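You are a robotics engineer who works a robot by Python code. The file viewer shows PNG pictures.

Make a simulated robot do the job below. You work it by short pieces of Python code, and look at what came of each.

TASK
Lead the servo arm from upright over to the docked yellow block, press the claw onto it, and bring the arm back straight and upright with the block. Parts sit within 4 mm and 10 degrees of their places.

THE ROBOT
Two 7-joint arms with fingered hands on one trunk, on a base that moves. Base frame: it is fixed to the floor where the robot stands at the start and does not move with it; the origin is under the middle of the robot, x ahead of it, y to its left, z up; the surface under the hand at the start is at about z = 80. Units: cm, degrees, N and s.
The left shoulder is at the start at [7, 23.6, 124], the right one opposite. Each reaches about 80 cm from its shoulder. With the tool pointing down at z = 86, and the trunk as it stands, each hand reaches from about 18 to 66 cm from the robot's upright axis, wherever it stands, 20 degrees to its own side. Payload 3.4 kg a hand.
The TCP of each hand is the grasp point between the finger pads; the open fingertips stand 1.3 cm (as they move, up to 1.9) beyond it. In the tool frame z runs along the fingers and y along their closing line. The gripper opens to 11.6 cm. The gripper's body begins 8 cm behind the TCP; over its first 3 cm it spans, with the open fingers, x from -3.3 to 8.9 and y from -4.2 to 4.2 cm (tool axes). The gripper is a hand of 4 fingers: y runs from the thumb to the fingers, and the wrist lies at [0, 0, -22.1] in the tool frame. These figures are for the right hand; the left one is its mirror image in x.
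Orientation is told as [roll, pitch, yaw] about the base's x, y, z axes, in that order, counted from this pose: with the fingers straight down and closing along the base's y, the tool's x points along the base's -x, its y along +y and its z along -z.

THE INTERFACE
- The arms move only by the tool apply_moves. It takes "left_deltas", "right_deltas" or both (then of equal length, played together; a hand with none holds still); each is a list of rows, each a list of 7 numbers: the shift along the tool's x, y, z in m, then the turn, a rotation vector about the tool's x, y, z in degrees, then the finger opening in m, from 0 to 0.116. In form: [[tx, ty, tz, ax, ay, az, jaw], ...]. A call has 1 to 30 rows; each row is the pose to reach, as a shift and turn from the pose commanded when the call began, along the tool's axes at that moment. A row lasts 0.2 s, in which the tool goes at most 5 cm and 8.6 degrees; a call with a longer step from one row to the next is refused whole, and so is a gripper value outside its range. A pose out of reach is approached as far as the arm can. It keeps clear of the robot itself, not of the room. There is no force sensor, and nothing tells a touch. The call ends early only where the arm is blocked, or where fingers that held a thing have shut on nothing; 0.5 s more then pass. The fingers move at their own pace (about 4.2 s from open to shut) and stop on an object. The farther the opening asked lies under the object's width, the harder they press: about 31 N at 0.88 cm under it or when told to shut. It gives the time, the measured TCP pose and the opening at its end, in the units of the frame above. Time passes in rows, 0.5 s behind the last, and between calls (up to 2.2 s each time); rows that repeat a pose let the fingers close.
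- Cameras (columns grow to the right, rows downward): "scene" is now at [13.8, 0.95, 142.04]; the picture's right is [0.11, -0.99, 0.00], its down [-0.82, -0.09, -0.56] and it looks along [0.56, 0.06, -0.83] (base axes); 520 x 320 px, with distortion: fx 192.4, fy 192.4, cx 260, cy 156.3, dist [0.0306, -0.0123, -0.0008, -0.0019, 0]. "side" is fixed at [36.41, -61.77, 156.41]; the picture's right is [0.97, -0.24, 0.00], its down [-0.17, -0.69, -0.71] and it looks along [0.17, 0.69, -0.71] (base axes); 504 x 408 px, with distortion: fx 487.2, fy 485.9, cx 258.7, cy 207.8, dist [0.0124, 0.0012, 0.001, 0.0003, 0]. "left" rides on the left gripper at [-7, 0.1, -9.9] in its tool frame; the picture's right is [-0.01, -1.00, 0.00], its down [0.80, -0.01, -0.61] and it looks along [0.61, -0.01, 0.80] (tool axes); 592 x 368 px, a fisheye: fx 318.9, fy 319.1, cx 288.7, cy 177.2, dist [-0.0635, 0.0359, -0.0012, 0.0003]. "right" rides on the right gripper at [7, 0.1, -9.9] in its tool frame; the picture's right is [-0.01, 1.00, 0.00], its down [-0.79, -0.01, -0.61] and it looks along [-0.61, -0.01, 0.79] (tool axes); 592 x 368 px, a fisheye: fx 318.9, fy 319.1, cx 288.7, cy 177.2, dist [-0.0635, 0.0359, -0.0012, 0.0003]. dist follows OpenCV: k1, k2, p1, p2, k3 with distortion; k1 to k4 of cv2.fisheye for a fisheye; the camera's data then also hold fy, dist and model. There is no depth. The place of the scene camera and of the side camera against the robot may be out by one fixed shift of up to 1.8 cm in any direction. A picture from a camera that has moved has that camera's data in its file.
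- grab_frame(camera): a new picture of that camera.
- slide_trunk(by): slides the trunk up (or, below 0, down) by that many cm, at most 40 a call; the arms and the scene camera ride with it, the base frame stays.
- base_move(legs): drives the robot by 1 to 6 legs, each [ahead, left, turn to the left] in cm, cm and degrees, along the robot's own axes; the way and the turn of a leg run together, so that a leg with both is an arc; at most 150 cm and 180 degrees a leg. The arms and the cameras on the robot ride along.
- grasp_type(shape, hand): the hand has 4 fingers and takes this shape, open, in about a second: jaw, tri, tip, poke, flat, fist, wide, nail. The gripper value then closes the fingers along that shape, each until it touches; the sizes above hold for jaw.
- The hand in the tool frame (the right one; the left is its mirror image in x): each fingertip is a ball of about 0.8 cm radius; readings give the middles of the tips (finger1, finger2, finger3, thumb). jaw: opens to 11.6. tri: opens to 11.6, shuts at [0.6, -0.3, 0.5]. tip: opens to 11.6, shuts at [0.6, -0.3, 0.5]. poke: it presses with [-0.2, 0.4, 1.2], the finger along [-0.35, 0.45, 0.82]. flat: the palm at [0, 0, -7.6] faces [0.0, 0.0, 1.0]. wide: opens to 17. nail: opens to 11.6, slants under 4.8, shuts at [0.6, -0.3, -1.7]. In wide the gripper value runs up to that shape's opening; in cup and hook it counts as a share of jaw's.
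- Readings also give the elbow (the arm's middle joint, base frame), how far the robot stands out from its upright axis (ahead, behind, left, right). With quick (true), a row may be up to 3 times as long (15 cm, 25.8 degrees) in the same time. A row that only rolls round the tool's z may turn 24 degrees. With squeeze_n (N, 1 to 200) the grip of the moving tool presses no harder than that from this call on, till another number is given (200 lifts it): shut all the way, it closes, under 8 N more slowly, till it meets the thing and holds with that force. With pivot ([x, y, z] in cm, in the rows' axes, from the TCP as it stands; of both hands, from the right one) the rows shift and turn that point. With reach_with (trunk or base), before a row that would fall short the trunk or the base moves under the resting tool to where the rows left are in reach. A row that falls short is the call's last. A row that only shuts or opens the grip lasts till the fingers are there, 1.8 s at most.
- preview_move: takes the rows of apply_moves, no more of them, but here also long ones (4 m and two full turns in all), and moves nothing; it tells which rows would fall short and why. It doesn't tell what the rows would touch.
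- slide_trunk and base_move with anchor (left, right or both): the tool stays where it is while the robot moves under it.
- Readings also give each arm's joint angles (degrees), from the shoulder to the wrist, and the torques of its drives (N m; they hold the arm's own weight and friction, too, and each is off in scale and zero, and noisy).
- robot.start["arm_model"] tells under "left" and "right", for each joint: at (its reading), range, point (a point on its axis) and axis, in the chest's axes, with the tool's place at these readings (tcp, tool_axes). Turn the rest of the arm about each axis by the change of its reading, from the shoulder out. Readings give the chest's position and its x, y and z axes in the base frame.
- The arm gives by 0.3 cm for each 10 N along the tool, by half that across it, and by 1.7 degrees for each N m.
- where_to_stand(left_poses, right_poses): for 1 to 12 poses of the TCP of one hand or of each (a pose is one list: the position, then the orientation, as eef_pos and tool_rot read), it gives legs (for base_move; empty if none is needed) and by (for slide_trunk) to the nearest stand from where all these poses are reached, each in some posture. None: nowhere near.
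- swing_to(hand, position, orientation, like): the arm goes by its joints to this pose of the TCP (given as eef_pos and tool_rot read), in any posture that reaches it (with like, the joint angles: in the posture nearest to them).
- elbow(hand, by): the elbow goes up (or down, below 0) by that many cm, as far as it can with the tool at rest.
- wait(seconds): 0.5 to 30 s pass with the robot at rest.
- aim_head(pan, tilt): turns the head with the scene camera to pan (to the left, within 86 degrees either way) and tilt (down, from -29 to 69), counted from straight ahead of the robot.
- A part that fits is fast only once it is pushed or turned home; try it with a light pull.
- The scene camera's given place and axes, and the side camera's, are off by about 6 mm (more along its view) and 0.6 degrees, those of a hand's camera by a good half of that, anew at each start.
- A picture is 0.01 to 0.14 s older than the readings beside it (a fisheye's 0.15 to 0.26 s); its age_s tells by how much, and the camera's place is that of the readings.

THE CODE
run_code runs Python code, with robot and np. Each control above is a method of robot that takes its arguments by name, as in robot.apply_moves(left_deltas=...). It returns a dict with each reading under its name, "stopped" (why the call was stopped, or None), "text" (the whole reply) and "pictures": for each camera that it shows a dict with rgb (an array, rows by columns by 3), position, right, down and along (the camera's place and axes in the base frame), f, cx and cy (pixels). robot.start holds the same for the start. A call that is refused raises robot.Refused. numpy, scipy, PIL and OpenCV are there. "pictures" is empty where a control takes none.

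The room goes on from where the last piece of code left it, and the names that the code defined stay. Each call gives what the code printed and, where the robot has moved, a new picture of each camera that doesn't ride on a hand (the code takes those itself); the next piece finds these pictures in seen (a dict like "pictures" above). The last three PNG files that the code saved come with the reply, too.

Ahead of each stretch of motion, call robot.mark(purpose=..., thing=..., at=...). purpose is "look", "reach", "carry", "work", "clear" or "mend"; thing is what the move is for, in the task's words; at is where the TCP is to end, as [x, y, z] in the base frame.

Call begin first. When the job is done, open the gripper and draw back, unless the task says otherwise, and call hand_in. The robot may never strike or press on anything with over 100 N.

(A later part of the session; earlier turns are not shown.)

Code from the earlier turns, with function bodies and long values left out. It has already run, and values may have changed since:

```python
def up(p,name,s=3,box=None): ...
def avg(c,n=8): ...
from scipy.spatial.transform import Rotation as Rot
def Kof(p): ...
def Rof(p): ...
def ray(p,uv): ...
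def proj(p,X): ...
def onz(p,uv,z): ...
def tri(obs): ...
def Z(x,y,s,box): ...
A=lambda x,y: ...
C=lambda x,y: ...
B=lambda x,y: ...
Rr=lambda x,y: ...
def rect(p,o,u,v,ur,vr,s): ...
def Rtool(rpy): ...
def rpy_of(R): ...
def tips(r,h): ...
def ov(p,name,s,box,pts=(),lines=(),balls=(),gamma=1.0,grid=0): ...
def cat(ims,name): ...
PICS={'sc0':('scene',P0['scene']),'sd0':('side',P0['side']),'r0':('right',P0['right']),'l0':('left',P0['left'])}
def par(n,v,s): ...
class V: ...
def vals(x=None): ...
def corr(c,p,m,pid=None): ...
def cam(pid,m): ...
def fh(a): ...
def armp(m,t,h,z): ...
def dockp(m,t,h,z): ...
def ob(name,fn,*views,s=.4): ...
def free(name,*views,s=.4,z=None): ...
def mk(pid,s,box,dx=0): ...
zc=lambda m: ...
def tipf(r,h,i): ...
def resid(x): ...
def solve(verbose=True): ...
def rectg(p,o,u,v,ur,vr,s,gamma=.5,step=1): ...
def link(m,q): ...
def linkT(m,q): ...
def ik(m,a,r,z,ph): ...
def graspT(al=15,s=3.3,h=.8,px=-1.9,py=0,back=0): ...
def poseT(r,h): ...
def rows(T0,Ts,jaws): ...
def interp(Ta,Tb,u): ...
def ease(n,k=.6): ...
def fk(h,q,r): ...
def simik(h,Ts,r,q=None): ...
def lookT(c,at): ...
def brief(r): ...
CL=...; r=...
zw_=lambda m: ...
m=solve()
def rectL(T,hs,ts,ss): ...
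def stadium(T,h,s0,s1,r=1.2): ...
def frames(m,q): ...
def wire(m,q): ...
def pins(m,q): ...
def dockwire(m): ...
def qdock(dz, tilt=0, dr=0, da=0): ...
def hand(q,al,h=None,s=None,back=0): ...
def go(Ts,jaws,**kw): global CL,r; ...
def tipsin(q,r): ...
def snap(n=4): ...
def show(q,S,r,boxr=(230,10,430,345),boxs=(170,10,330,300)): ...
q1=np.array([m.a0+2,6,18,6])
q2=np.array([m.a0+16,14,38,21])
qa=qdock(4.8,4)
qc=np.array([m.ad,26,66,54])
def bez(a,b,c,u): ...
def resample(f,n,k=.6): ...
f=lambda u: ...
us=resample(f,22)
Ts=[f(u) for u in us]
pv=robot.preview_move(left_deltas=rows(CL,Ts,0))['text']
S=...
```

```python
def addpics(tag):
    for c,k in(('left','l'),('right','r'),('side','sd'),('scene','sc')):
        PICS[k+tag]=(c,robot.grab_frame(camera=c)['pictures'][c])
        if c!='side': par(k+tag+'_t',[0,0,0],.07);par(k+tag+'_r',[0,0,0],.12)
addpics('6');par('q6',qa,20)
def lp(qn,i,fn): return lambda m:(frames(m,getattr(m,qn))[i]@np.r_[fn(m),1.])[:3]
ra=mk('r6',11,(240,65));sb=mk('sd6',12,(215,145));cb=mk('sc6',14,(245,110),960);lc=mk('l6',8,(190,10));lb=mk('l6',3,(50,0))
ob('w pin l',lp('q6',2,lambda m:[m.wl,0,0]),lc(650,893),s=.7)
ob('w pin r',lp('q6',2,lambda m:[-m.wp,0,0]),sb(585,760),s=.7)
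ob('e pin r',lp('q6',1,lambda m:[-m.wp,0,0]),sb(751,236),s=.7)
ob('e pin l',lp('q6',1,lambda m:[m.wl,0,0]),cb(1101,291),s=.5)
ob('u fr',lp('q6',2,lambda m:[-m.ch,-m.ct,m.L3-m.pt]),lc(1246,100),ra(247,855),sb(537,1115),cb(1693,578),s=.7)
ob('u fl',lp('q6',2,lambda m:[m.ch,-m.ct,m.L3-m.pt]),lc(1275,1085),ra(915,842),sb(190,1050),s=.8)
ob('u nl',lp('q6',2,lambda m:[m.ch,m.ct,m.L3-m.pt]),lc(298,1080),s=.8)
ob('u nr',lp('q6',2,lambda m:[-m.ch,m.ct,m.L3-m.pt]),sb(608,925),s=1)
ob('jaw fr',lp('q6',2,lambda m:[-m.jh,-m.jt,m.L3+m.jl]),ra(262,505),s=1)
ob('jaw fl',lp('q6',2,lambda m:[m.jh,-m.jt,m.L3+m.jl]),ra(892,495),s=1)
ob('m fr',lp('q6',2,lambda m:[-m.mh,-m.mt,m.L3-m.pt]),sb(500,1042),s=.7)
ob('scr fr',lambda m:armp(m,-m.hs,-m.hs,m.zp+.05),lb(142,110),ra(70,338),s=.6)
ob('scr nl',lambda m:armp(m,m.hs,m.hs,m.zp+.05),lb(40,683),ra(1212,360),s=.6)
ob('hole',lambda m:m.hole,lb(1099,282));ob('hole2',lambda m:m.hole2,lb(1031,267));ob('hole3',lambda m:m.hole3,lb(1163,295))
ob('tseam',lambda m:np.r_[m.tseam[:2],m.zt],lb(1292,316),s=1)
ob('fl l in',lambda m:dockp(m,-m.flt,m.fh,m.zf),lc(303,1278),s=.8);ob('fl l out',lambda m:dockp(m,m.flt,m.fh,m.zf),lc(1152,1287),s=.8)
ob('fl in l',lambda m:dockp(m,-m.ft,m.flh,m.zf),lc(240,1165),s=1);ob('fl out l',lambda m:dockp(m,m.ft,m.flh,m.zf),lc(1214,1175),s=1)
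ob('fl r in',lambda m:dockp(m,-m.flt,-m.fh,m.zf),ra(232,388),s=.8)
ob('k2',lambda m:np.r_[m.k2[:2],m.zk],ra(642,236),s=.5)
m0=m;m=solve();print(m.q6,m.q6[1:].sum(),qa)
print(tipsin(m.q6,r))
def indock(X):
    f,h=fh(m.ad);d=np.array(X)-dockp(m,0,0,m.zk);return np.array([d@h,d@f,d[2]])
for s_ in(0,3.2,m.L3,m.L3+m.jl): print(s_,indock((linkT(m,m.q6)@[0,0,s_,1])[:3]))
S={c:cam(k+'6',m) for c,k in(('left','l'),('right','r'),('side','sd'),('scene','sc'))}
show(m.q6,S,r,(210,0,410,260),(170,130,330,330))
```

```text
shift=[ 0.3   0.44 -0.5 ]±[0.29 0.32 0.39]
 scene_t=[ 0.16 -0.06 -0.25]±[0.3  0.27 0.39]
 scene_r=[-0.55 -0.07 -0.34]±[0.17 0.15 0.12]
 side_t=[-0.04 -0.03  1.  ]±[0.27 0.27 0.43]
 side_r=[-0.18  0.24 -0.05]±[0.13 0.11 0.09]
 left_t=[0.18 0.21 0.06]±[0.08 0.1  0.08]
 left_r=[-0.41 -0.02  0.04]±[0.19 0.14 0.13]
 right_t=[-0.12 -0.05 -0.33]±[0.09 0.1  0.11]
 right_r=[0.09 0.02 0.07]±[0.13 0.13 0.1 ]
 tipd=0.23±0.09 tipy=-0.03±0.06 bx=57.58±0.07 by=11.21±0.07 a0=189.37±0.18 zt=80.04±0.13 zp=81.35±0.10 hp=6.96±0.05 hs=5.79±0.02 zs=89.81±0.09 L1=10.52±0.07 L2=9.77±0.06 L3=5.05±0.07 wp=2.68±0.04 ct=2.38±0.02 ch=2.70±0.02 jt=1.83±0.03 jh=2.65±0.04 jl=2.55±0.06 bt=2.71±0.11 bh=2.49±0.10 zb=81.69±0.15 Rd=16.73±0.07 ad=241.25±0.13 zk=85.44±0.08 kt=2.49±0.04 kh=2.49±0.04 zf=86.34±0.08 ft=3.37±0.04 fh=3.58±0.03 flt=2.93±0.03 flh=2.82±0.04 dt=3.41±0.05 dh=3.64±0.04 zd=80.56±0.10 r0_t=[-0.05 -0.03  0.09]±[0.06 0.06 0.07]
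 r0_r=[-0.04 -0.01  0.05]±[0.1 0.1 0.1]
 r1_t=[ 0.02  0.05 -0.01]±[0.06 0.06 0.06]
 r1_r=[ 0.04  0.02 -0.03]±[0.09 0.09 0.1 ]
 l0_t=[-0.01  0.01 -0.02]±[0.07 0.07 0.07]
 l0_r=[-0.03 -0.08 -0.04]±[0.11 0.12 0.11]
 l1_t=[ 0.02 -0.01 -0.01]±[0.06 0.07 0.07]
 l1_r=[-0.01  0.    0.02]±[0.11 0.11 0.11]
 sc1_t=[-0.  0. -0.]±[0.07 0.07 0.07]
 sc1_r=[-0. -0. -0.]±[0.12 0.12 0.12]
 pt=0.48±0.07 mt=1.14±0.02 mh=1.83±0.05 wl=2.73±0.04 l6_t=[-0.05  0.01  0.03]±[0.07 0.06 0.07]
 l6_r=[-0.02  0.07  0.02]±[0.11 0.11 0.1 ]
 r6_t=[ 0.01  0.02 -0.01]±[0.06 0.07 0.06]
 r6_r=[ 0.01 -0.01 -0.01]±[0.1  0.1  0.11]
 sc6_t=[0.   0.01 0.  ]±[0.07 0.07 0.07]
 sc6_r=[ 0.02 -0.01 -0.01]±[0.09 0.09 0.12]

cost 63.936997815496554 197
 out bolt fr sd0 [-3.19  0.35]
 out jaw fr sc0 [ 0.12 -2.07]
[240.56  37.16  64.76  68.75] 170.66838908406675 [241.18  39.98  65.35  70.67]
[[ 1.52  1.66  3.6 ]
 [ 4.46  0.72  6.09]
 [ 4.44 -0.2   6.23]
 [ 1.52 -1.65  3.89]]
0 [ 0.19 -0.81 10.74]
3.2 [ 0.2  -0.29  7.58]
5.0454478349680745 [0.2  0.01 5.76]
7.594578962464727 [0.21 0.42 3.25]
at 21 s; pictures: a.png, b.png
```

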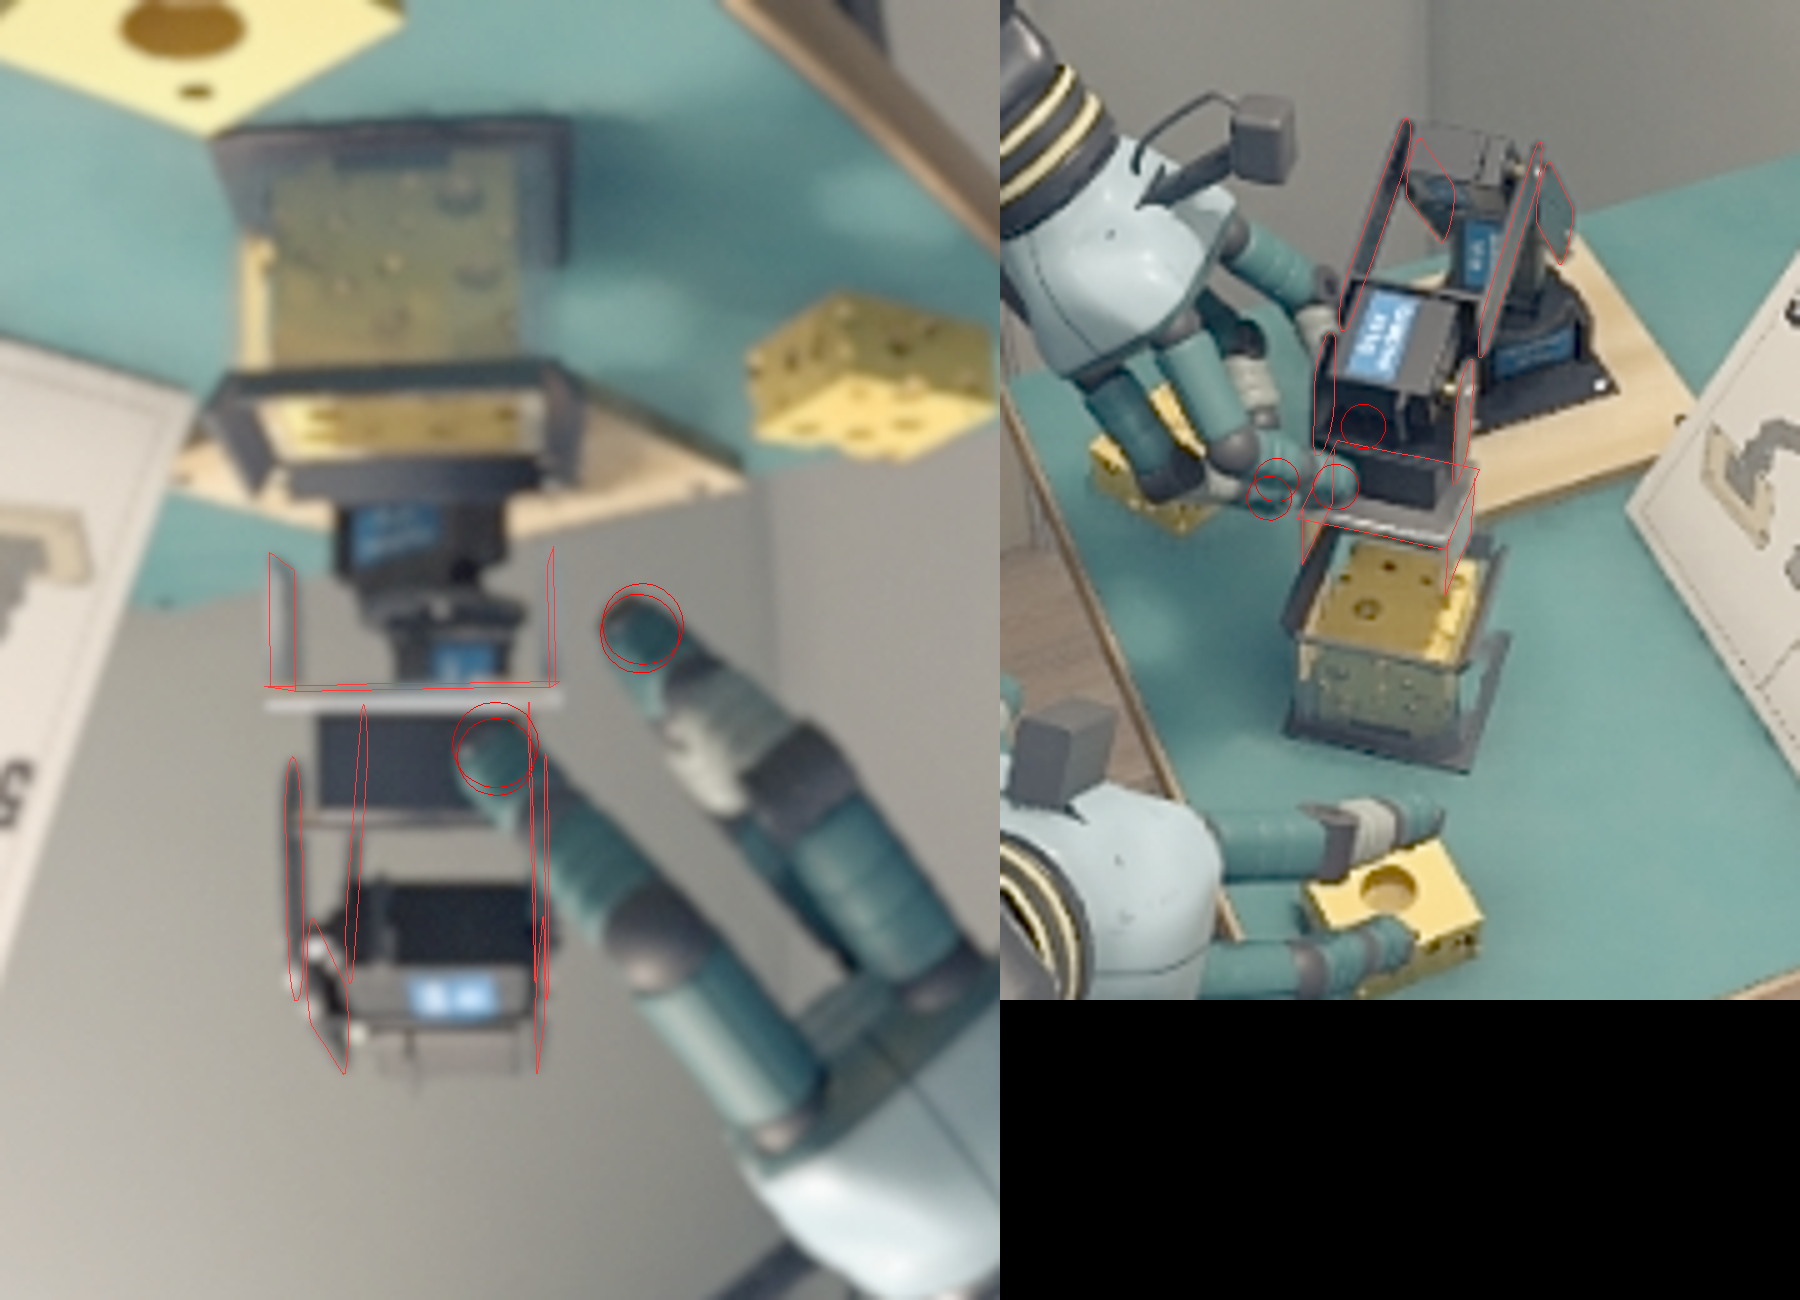

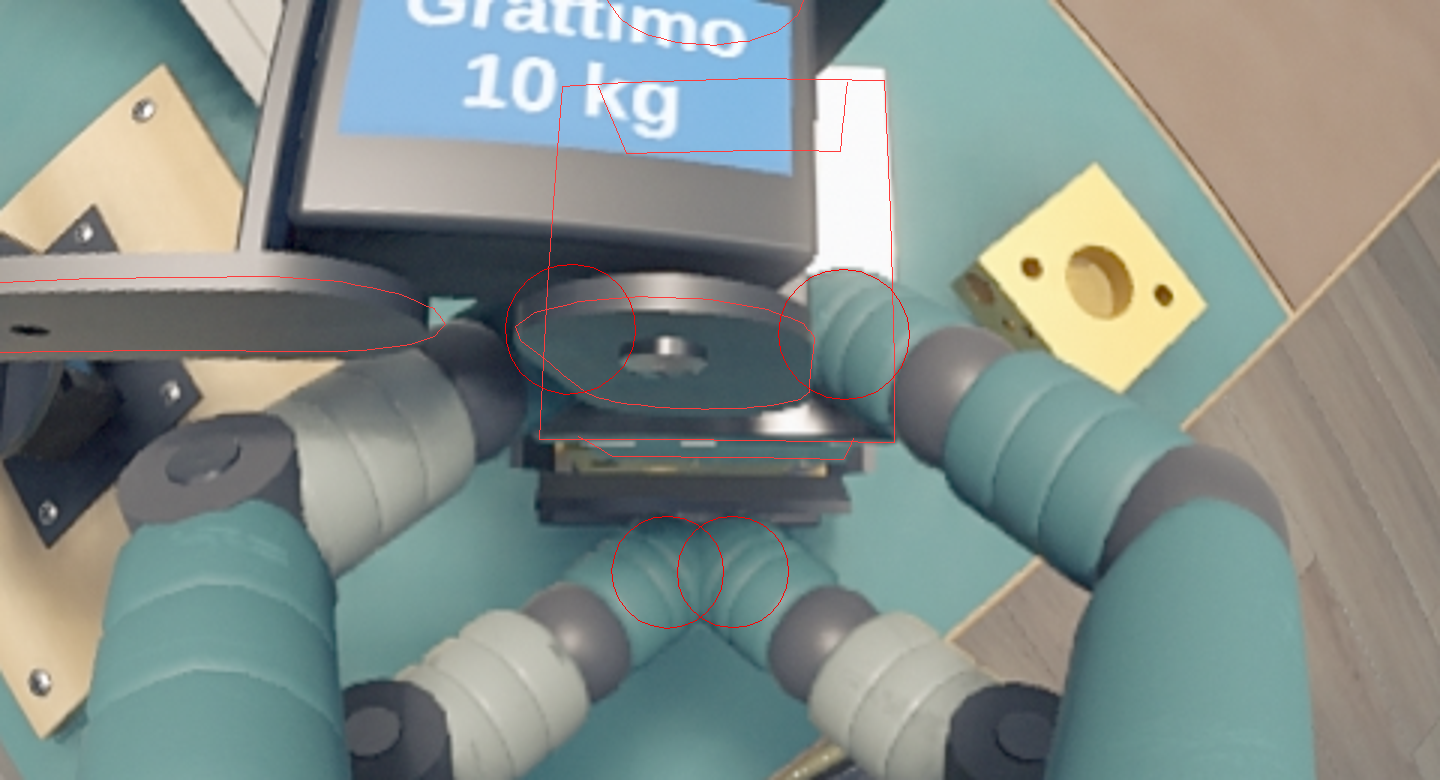

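```python
G6=np.linalg.inv(linkT(m,m.q6))@interp(CL,poseT(r,'left'),.3)
def piv(G,dal,c=(1.52,0,3.75)):
    R=Rot.from_rotvec([0,np.radians(dal),0]).as_matrix();T=np.eye(4);T[:3,:3]=R;T[:3,3]=np.array(c)-R@c;return T@G
alpha=lambda G:np.degrees(np.arctan2(G[2,2],-G[0,2]))
print(alpha(G6),alpha(piv(G6,4)))
def qpin(dz,tilt=0,dr=0,dh=0,sp=3.75):
    a=np.radians(tilt);return ik(m,m.ad-np.degrees(dh/m.Rd),m.Rd+dr-sp*np.sin(a),m.zk+m.L3-sp+dz+sp*np.cos(a),180-tilt)
qb=qpin(2.85,2.5);print(qb)
robot.mark(purpose='work',thing='claw onto the docked yellow block',at=[float(v) for v in (linkT(m,qpin(0,3))@piv(G6,3.5))[:3,3]])
Ts=[]
for u in ease(7,.7):
    q=m.q6+(qb-m.q6)*u;q[0]=m.q6[0]+(qb[0]-m.q6[0])*min(1,u*1.5);Ts.append(linkT(m,q)@piv(G6,2.5*u))
go(Ts,0);S=snap();S7=S;st7=r
print([indock(x) for x in tips(r,'left')])
def show2(q,S,r):
    b=[(x,.8) for x in tips(r,'left')];w=wire(m,q)
    cat([ov(S['right'],None,8,(240,30,360,190),gamma=.7),ov(S['right'],None,8,(240,30,360,190),gamma=.7,lines=w,balls=b)],'a.png')
    cat([ov(S['side'],None,10,(210,160,295,290),gamma=.6),ov(S['side'],None,10,(210,160,295,290),gamma=.6,lines=w)],'b.png')
    cat([ov(S['left'],None,5,(190,0,380,200),gamma=.6),ov(S['left'],None,5,(190,0,380,200),gamma=.6,lines=w)],'c.png')
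show2(qpin(2.85,0),S,r)
```

```text
50.74581737536991 54.74581737536991
[241.25  45.93  66.96  64.61]
stopped None
time_s 22.9
left_eef_pos [46.68, -1.91, 88.81]
left_tool_rot [3.4, -36.9, -30.4]
left_grip_width 1.63
left_fingertips [[-1.9, 1.51, 0.42], [1.85, 0.48, 0.33], [1.88, -0.45, 0.38], [-1.92, -1.73, 0.33]]
left_joint angles [41.0, 25.1, -73.6, 109.6, -162.7, 73.2, -41.2]
left_joint torques [7.04, -0.95, 3.29, 3.23, 0.3, -0.06, 0.09]
right_eef_pos [39.57, -19.08, 95.97]
right_tool_rot [-0.2, -49.3, 57.2]
chest position [0.2, -0.11, 124.09]
meas-cmd tool [-0.11 -0.12 -0.22] [-0.03 -0.3   0.02]
[array([ 1.49, -1.46,  4.25]), array([ 4.53, -0.52,  2.02]), array([4.52, 0.41, 1.92]), array([1.5 , 1.78, 4.18])]
at 23 s; pictures: scene, side, a.png, b.png, c.png
```

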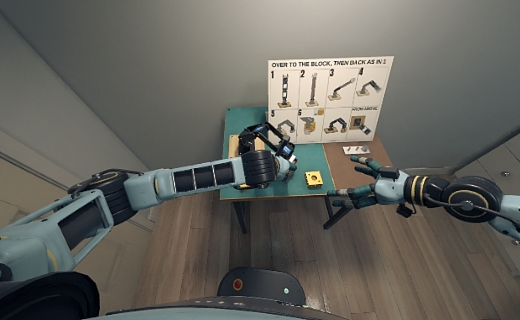

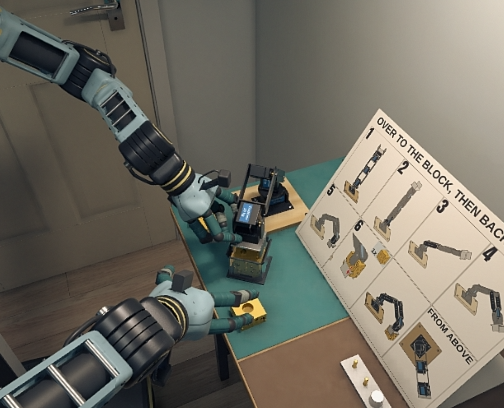

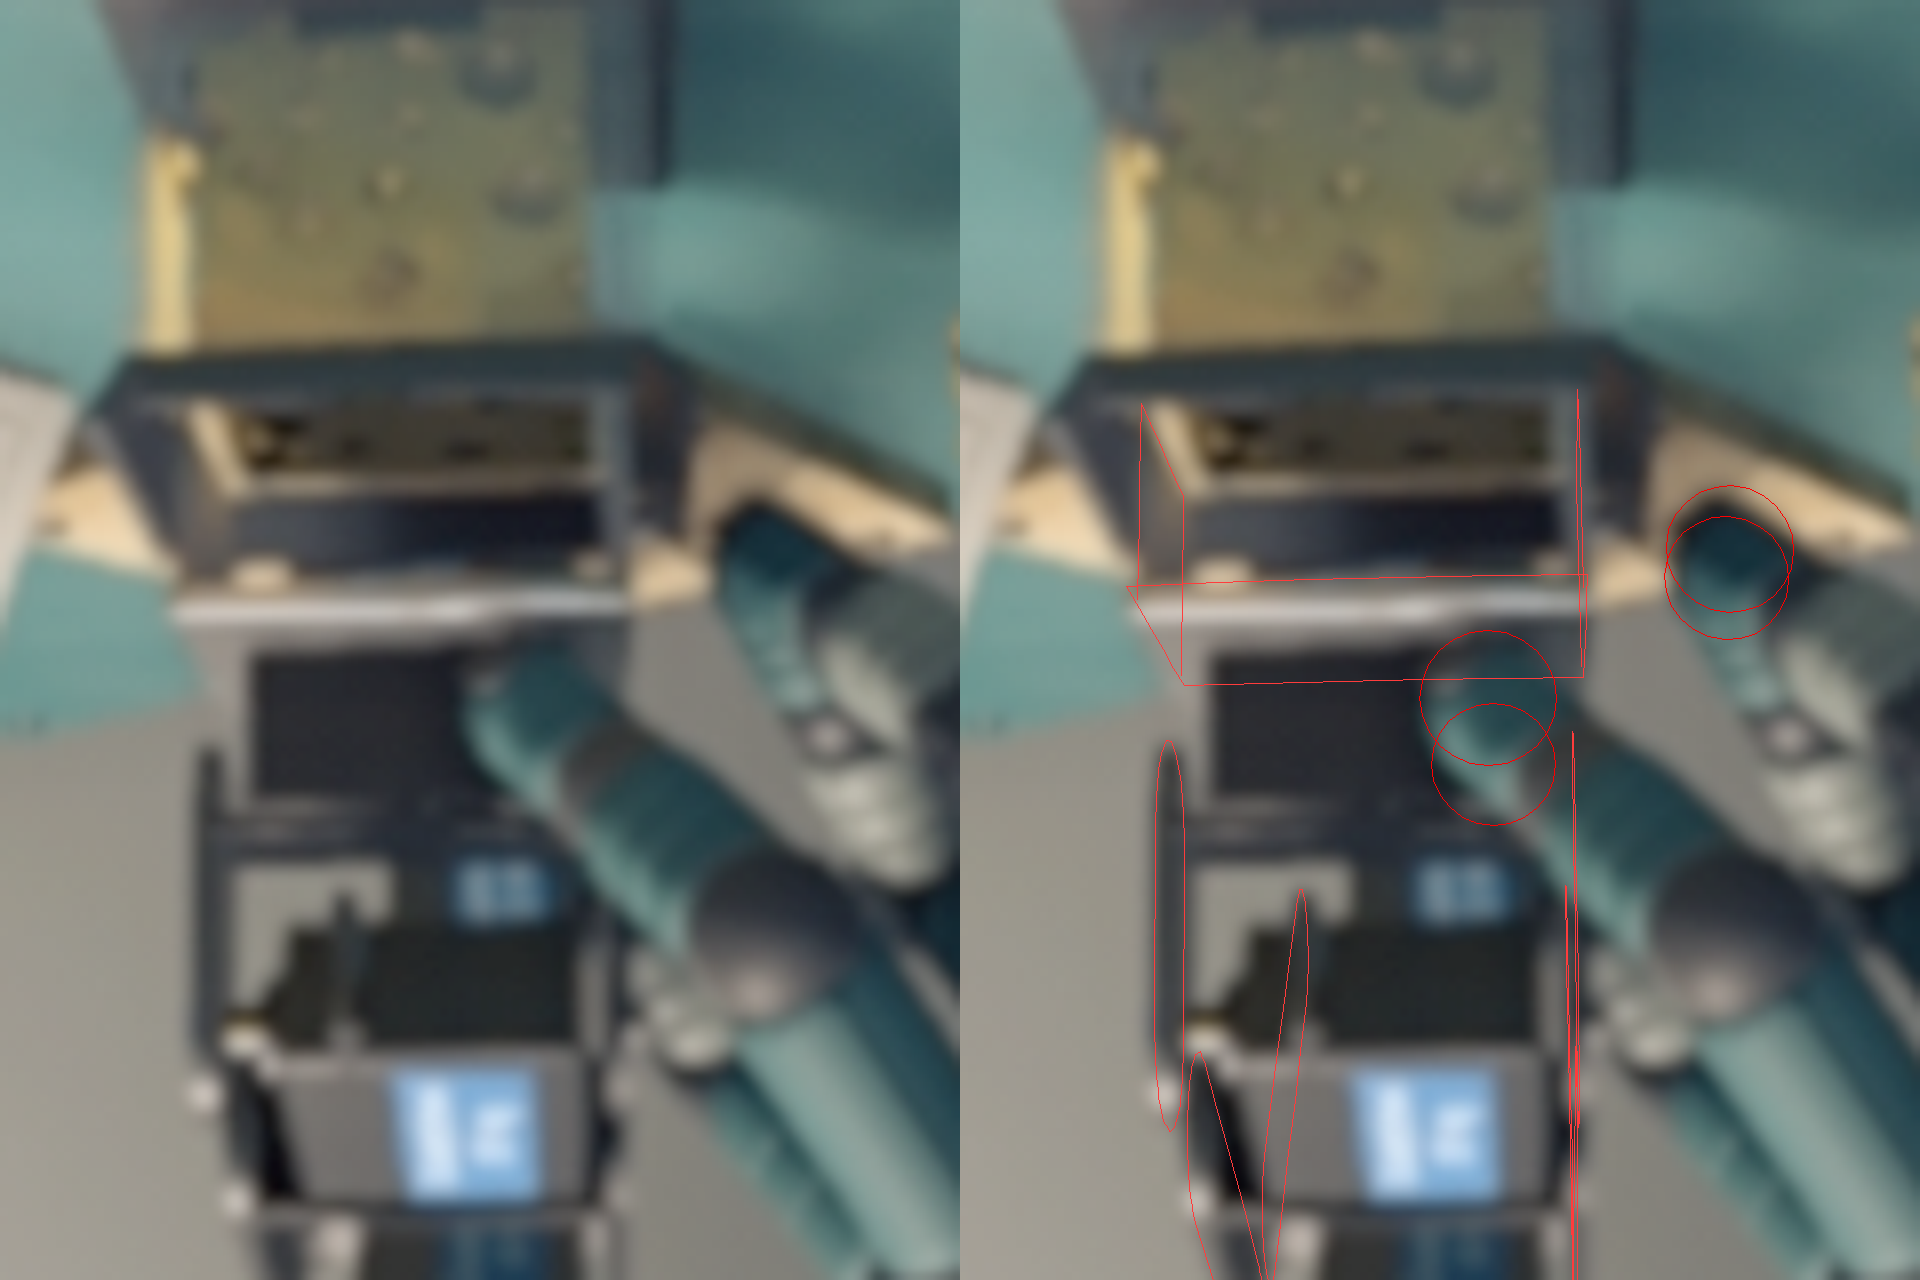

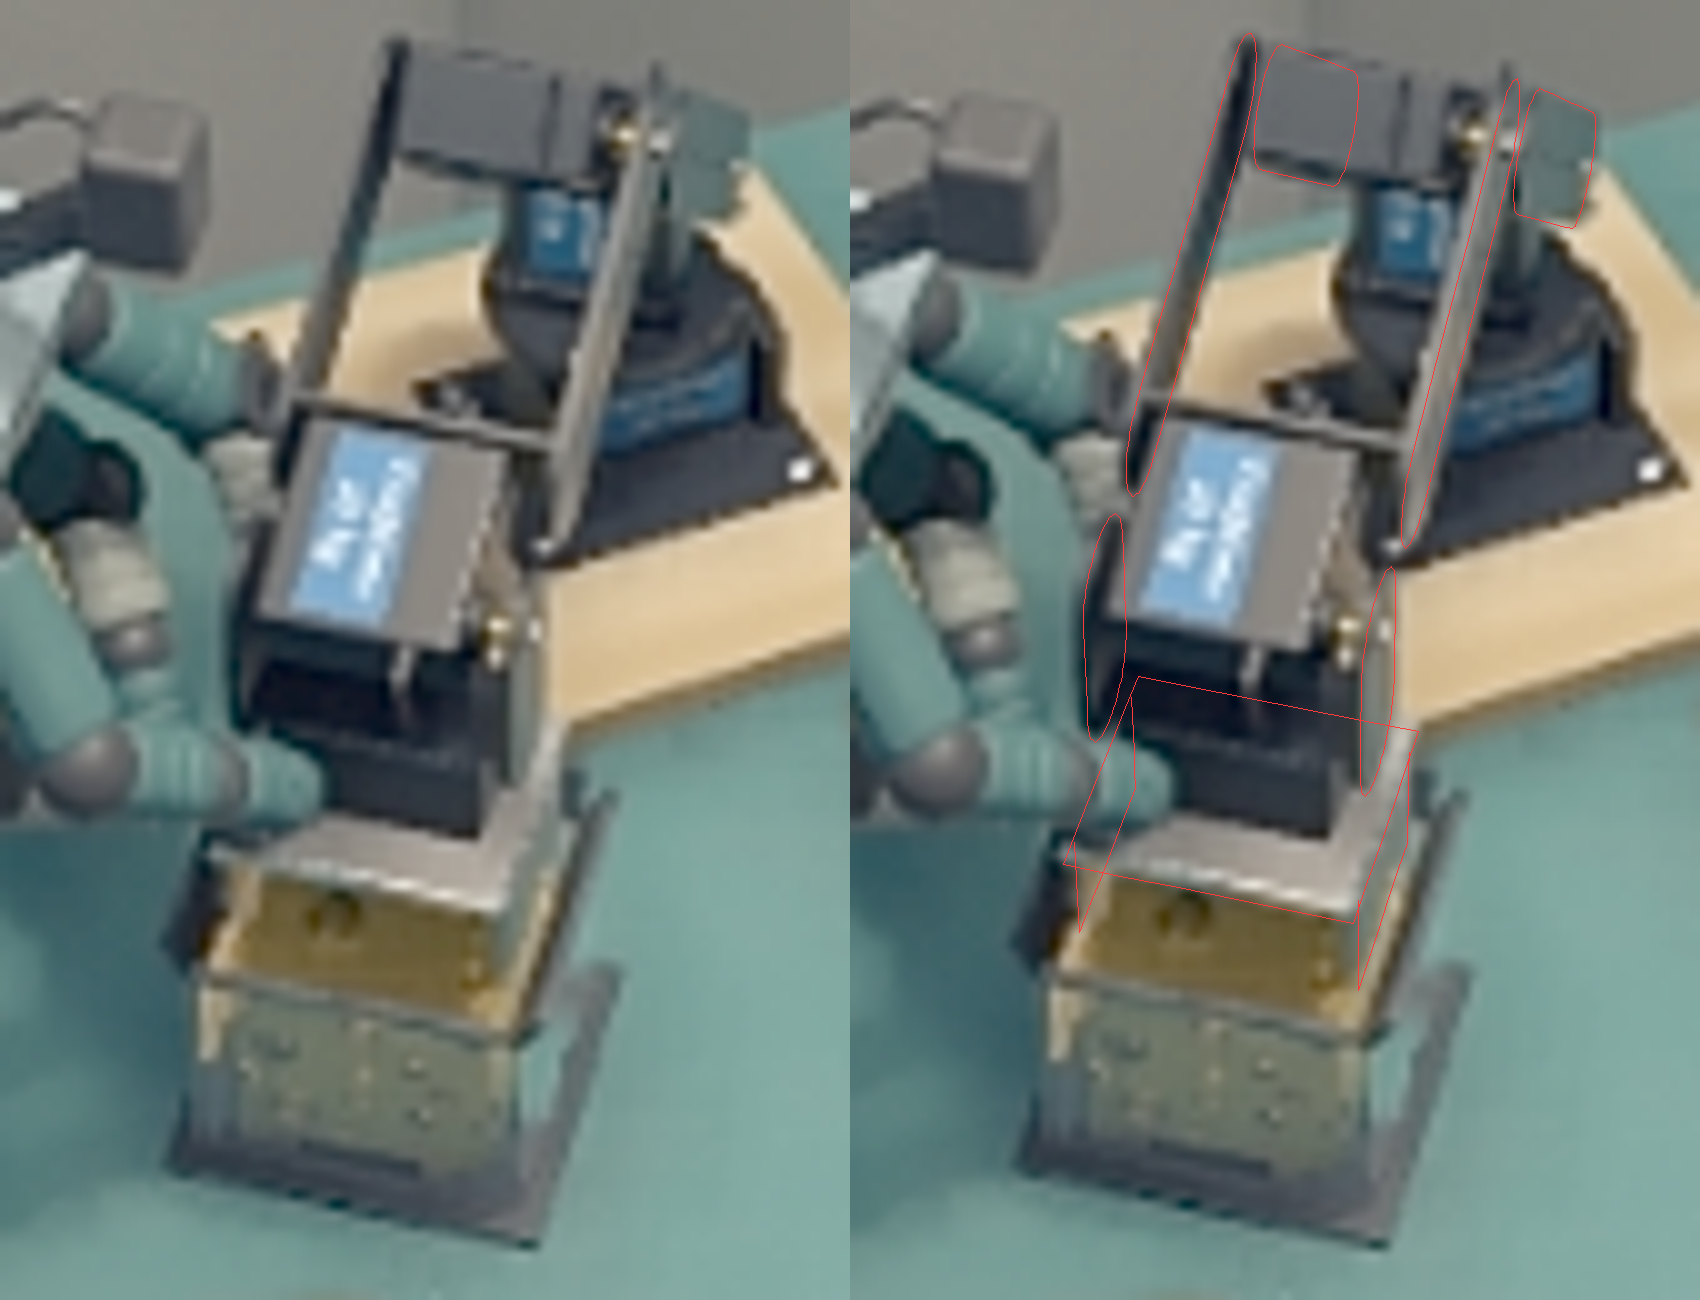

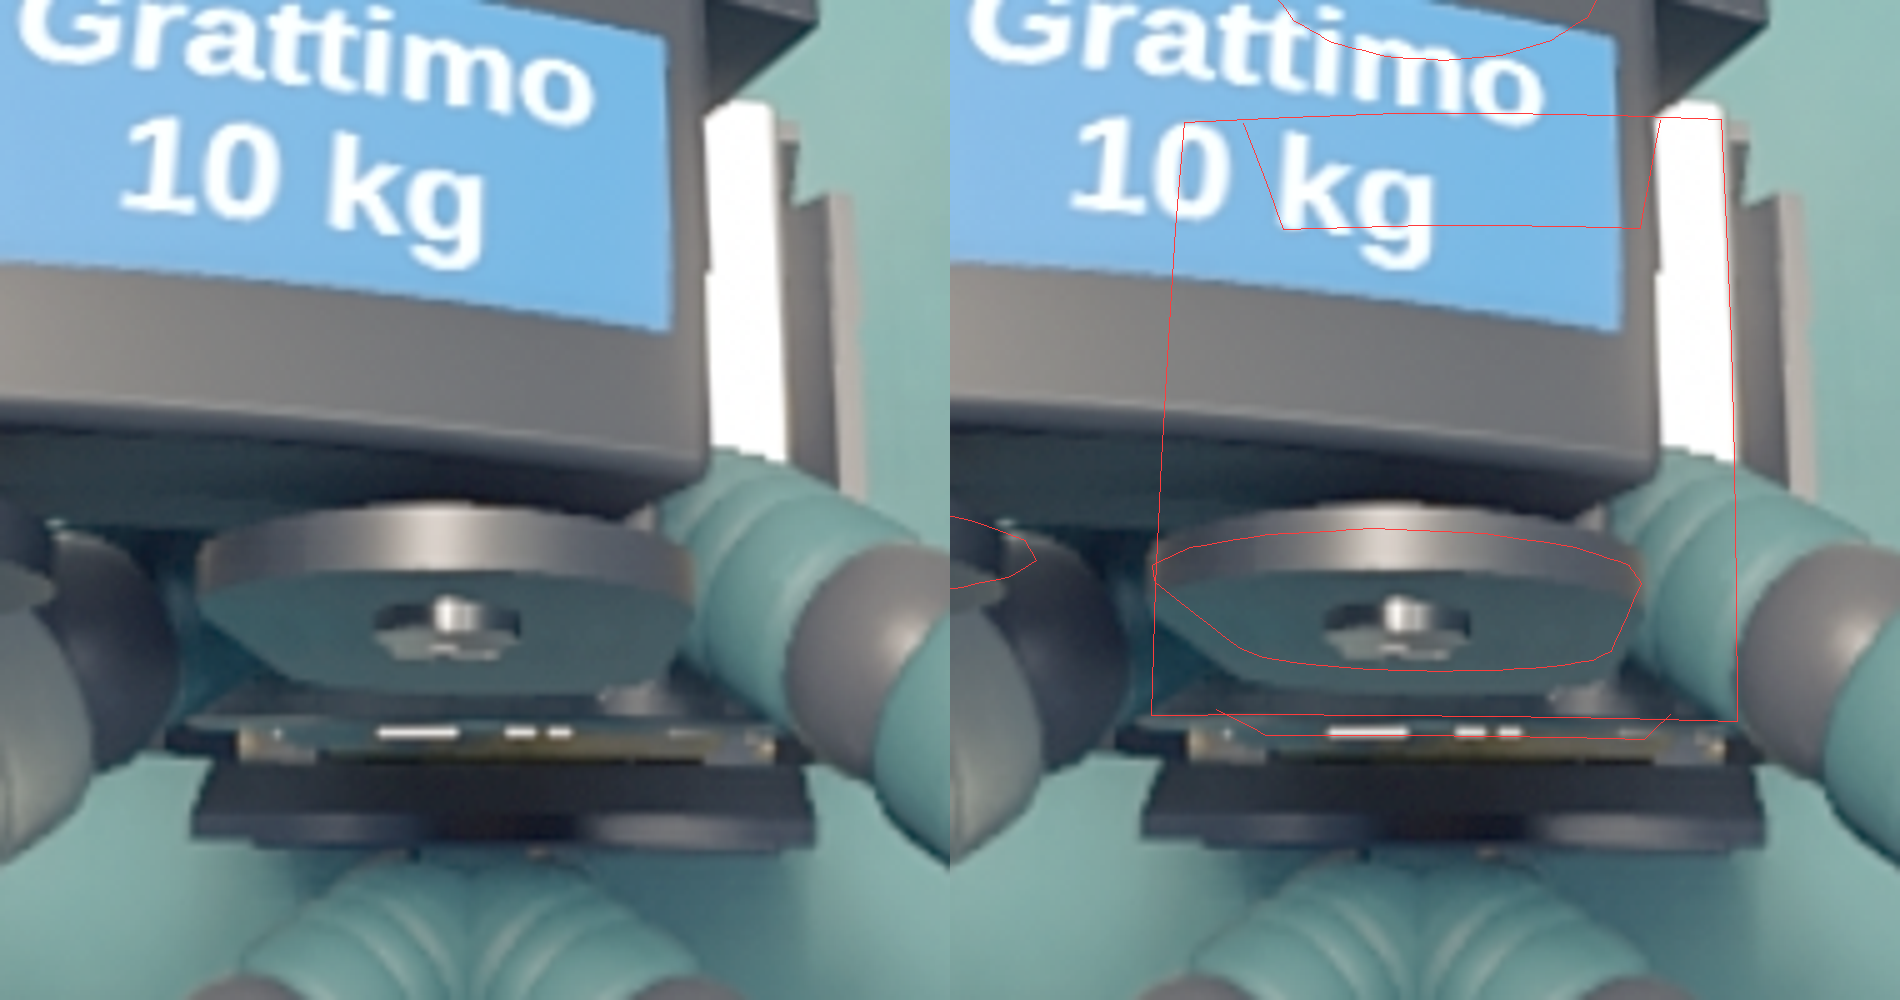

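```python
Ts=[linkT(m,qpin(2.85-3.05*u,2.5+1.5*u,dr=-.08*u))@piv(G6,2.5+1.2*min(1,2*u)) for u in ease(10,.7)]
go(Ts,0);S=snap();S8=S;st8=r
print([indock(x) for x in tips(r,'left')])
show2(qpin(0,0),S,r)
```

```text
stopped None
time_s 25.6
left_eef_pos [46.68, -1.98, 85.98]
left_tool_rot [1.7, -36.2, -29.8]
left_grip_width 1.71
left_fingertips [[-1.95, 1.36, 0.4], [1.85, 0.48, 0.33], [1.88, -0.45, 0.38], [-1.92, -1.85, 0.31]]
left_joint angles [39.4, 25.0, -74.5, 105.6, -162.9, 68.3, -41.6]
left_joint torques [5.29, 1.83, 2.22, 1.37, 0.5, 0.57, 0.19]
right_eef_pos [39.48, -19.06, 95.88]
right_tool_rot [-0.2, -49.3, 57.3]
chest position [0.08, -0.13, 124.04]
meas-cmd tool [-0.25 -0.24 -0.34] [ 0.05 -0.78  0.38]
[array([ 1.4 , -1.26,  1.4 ]), array([ 4.51, -0.43, -0.81]), array([ 4.51,  0.49, -0.89]), array([1.48, 1.95, 1.38])]
at 26 s; pictures: scene, side, a.png, b.png, c.png
```

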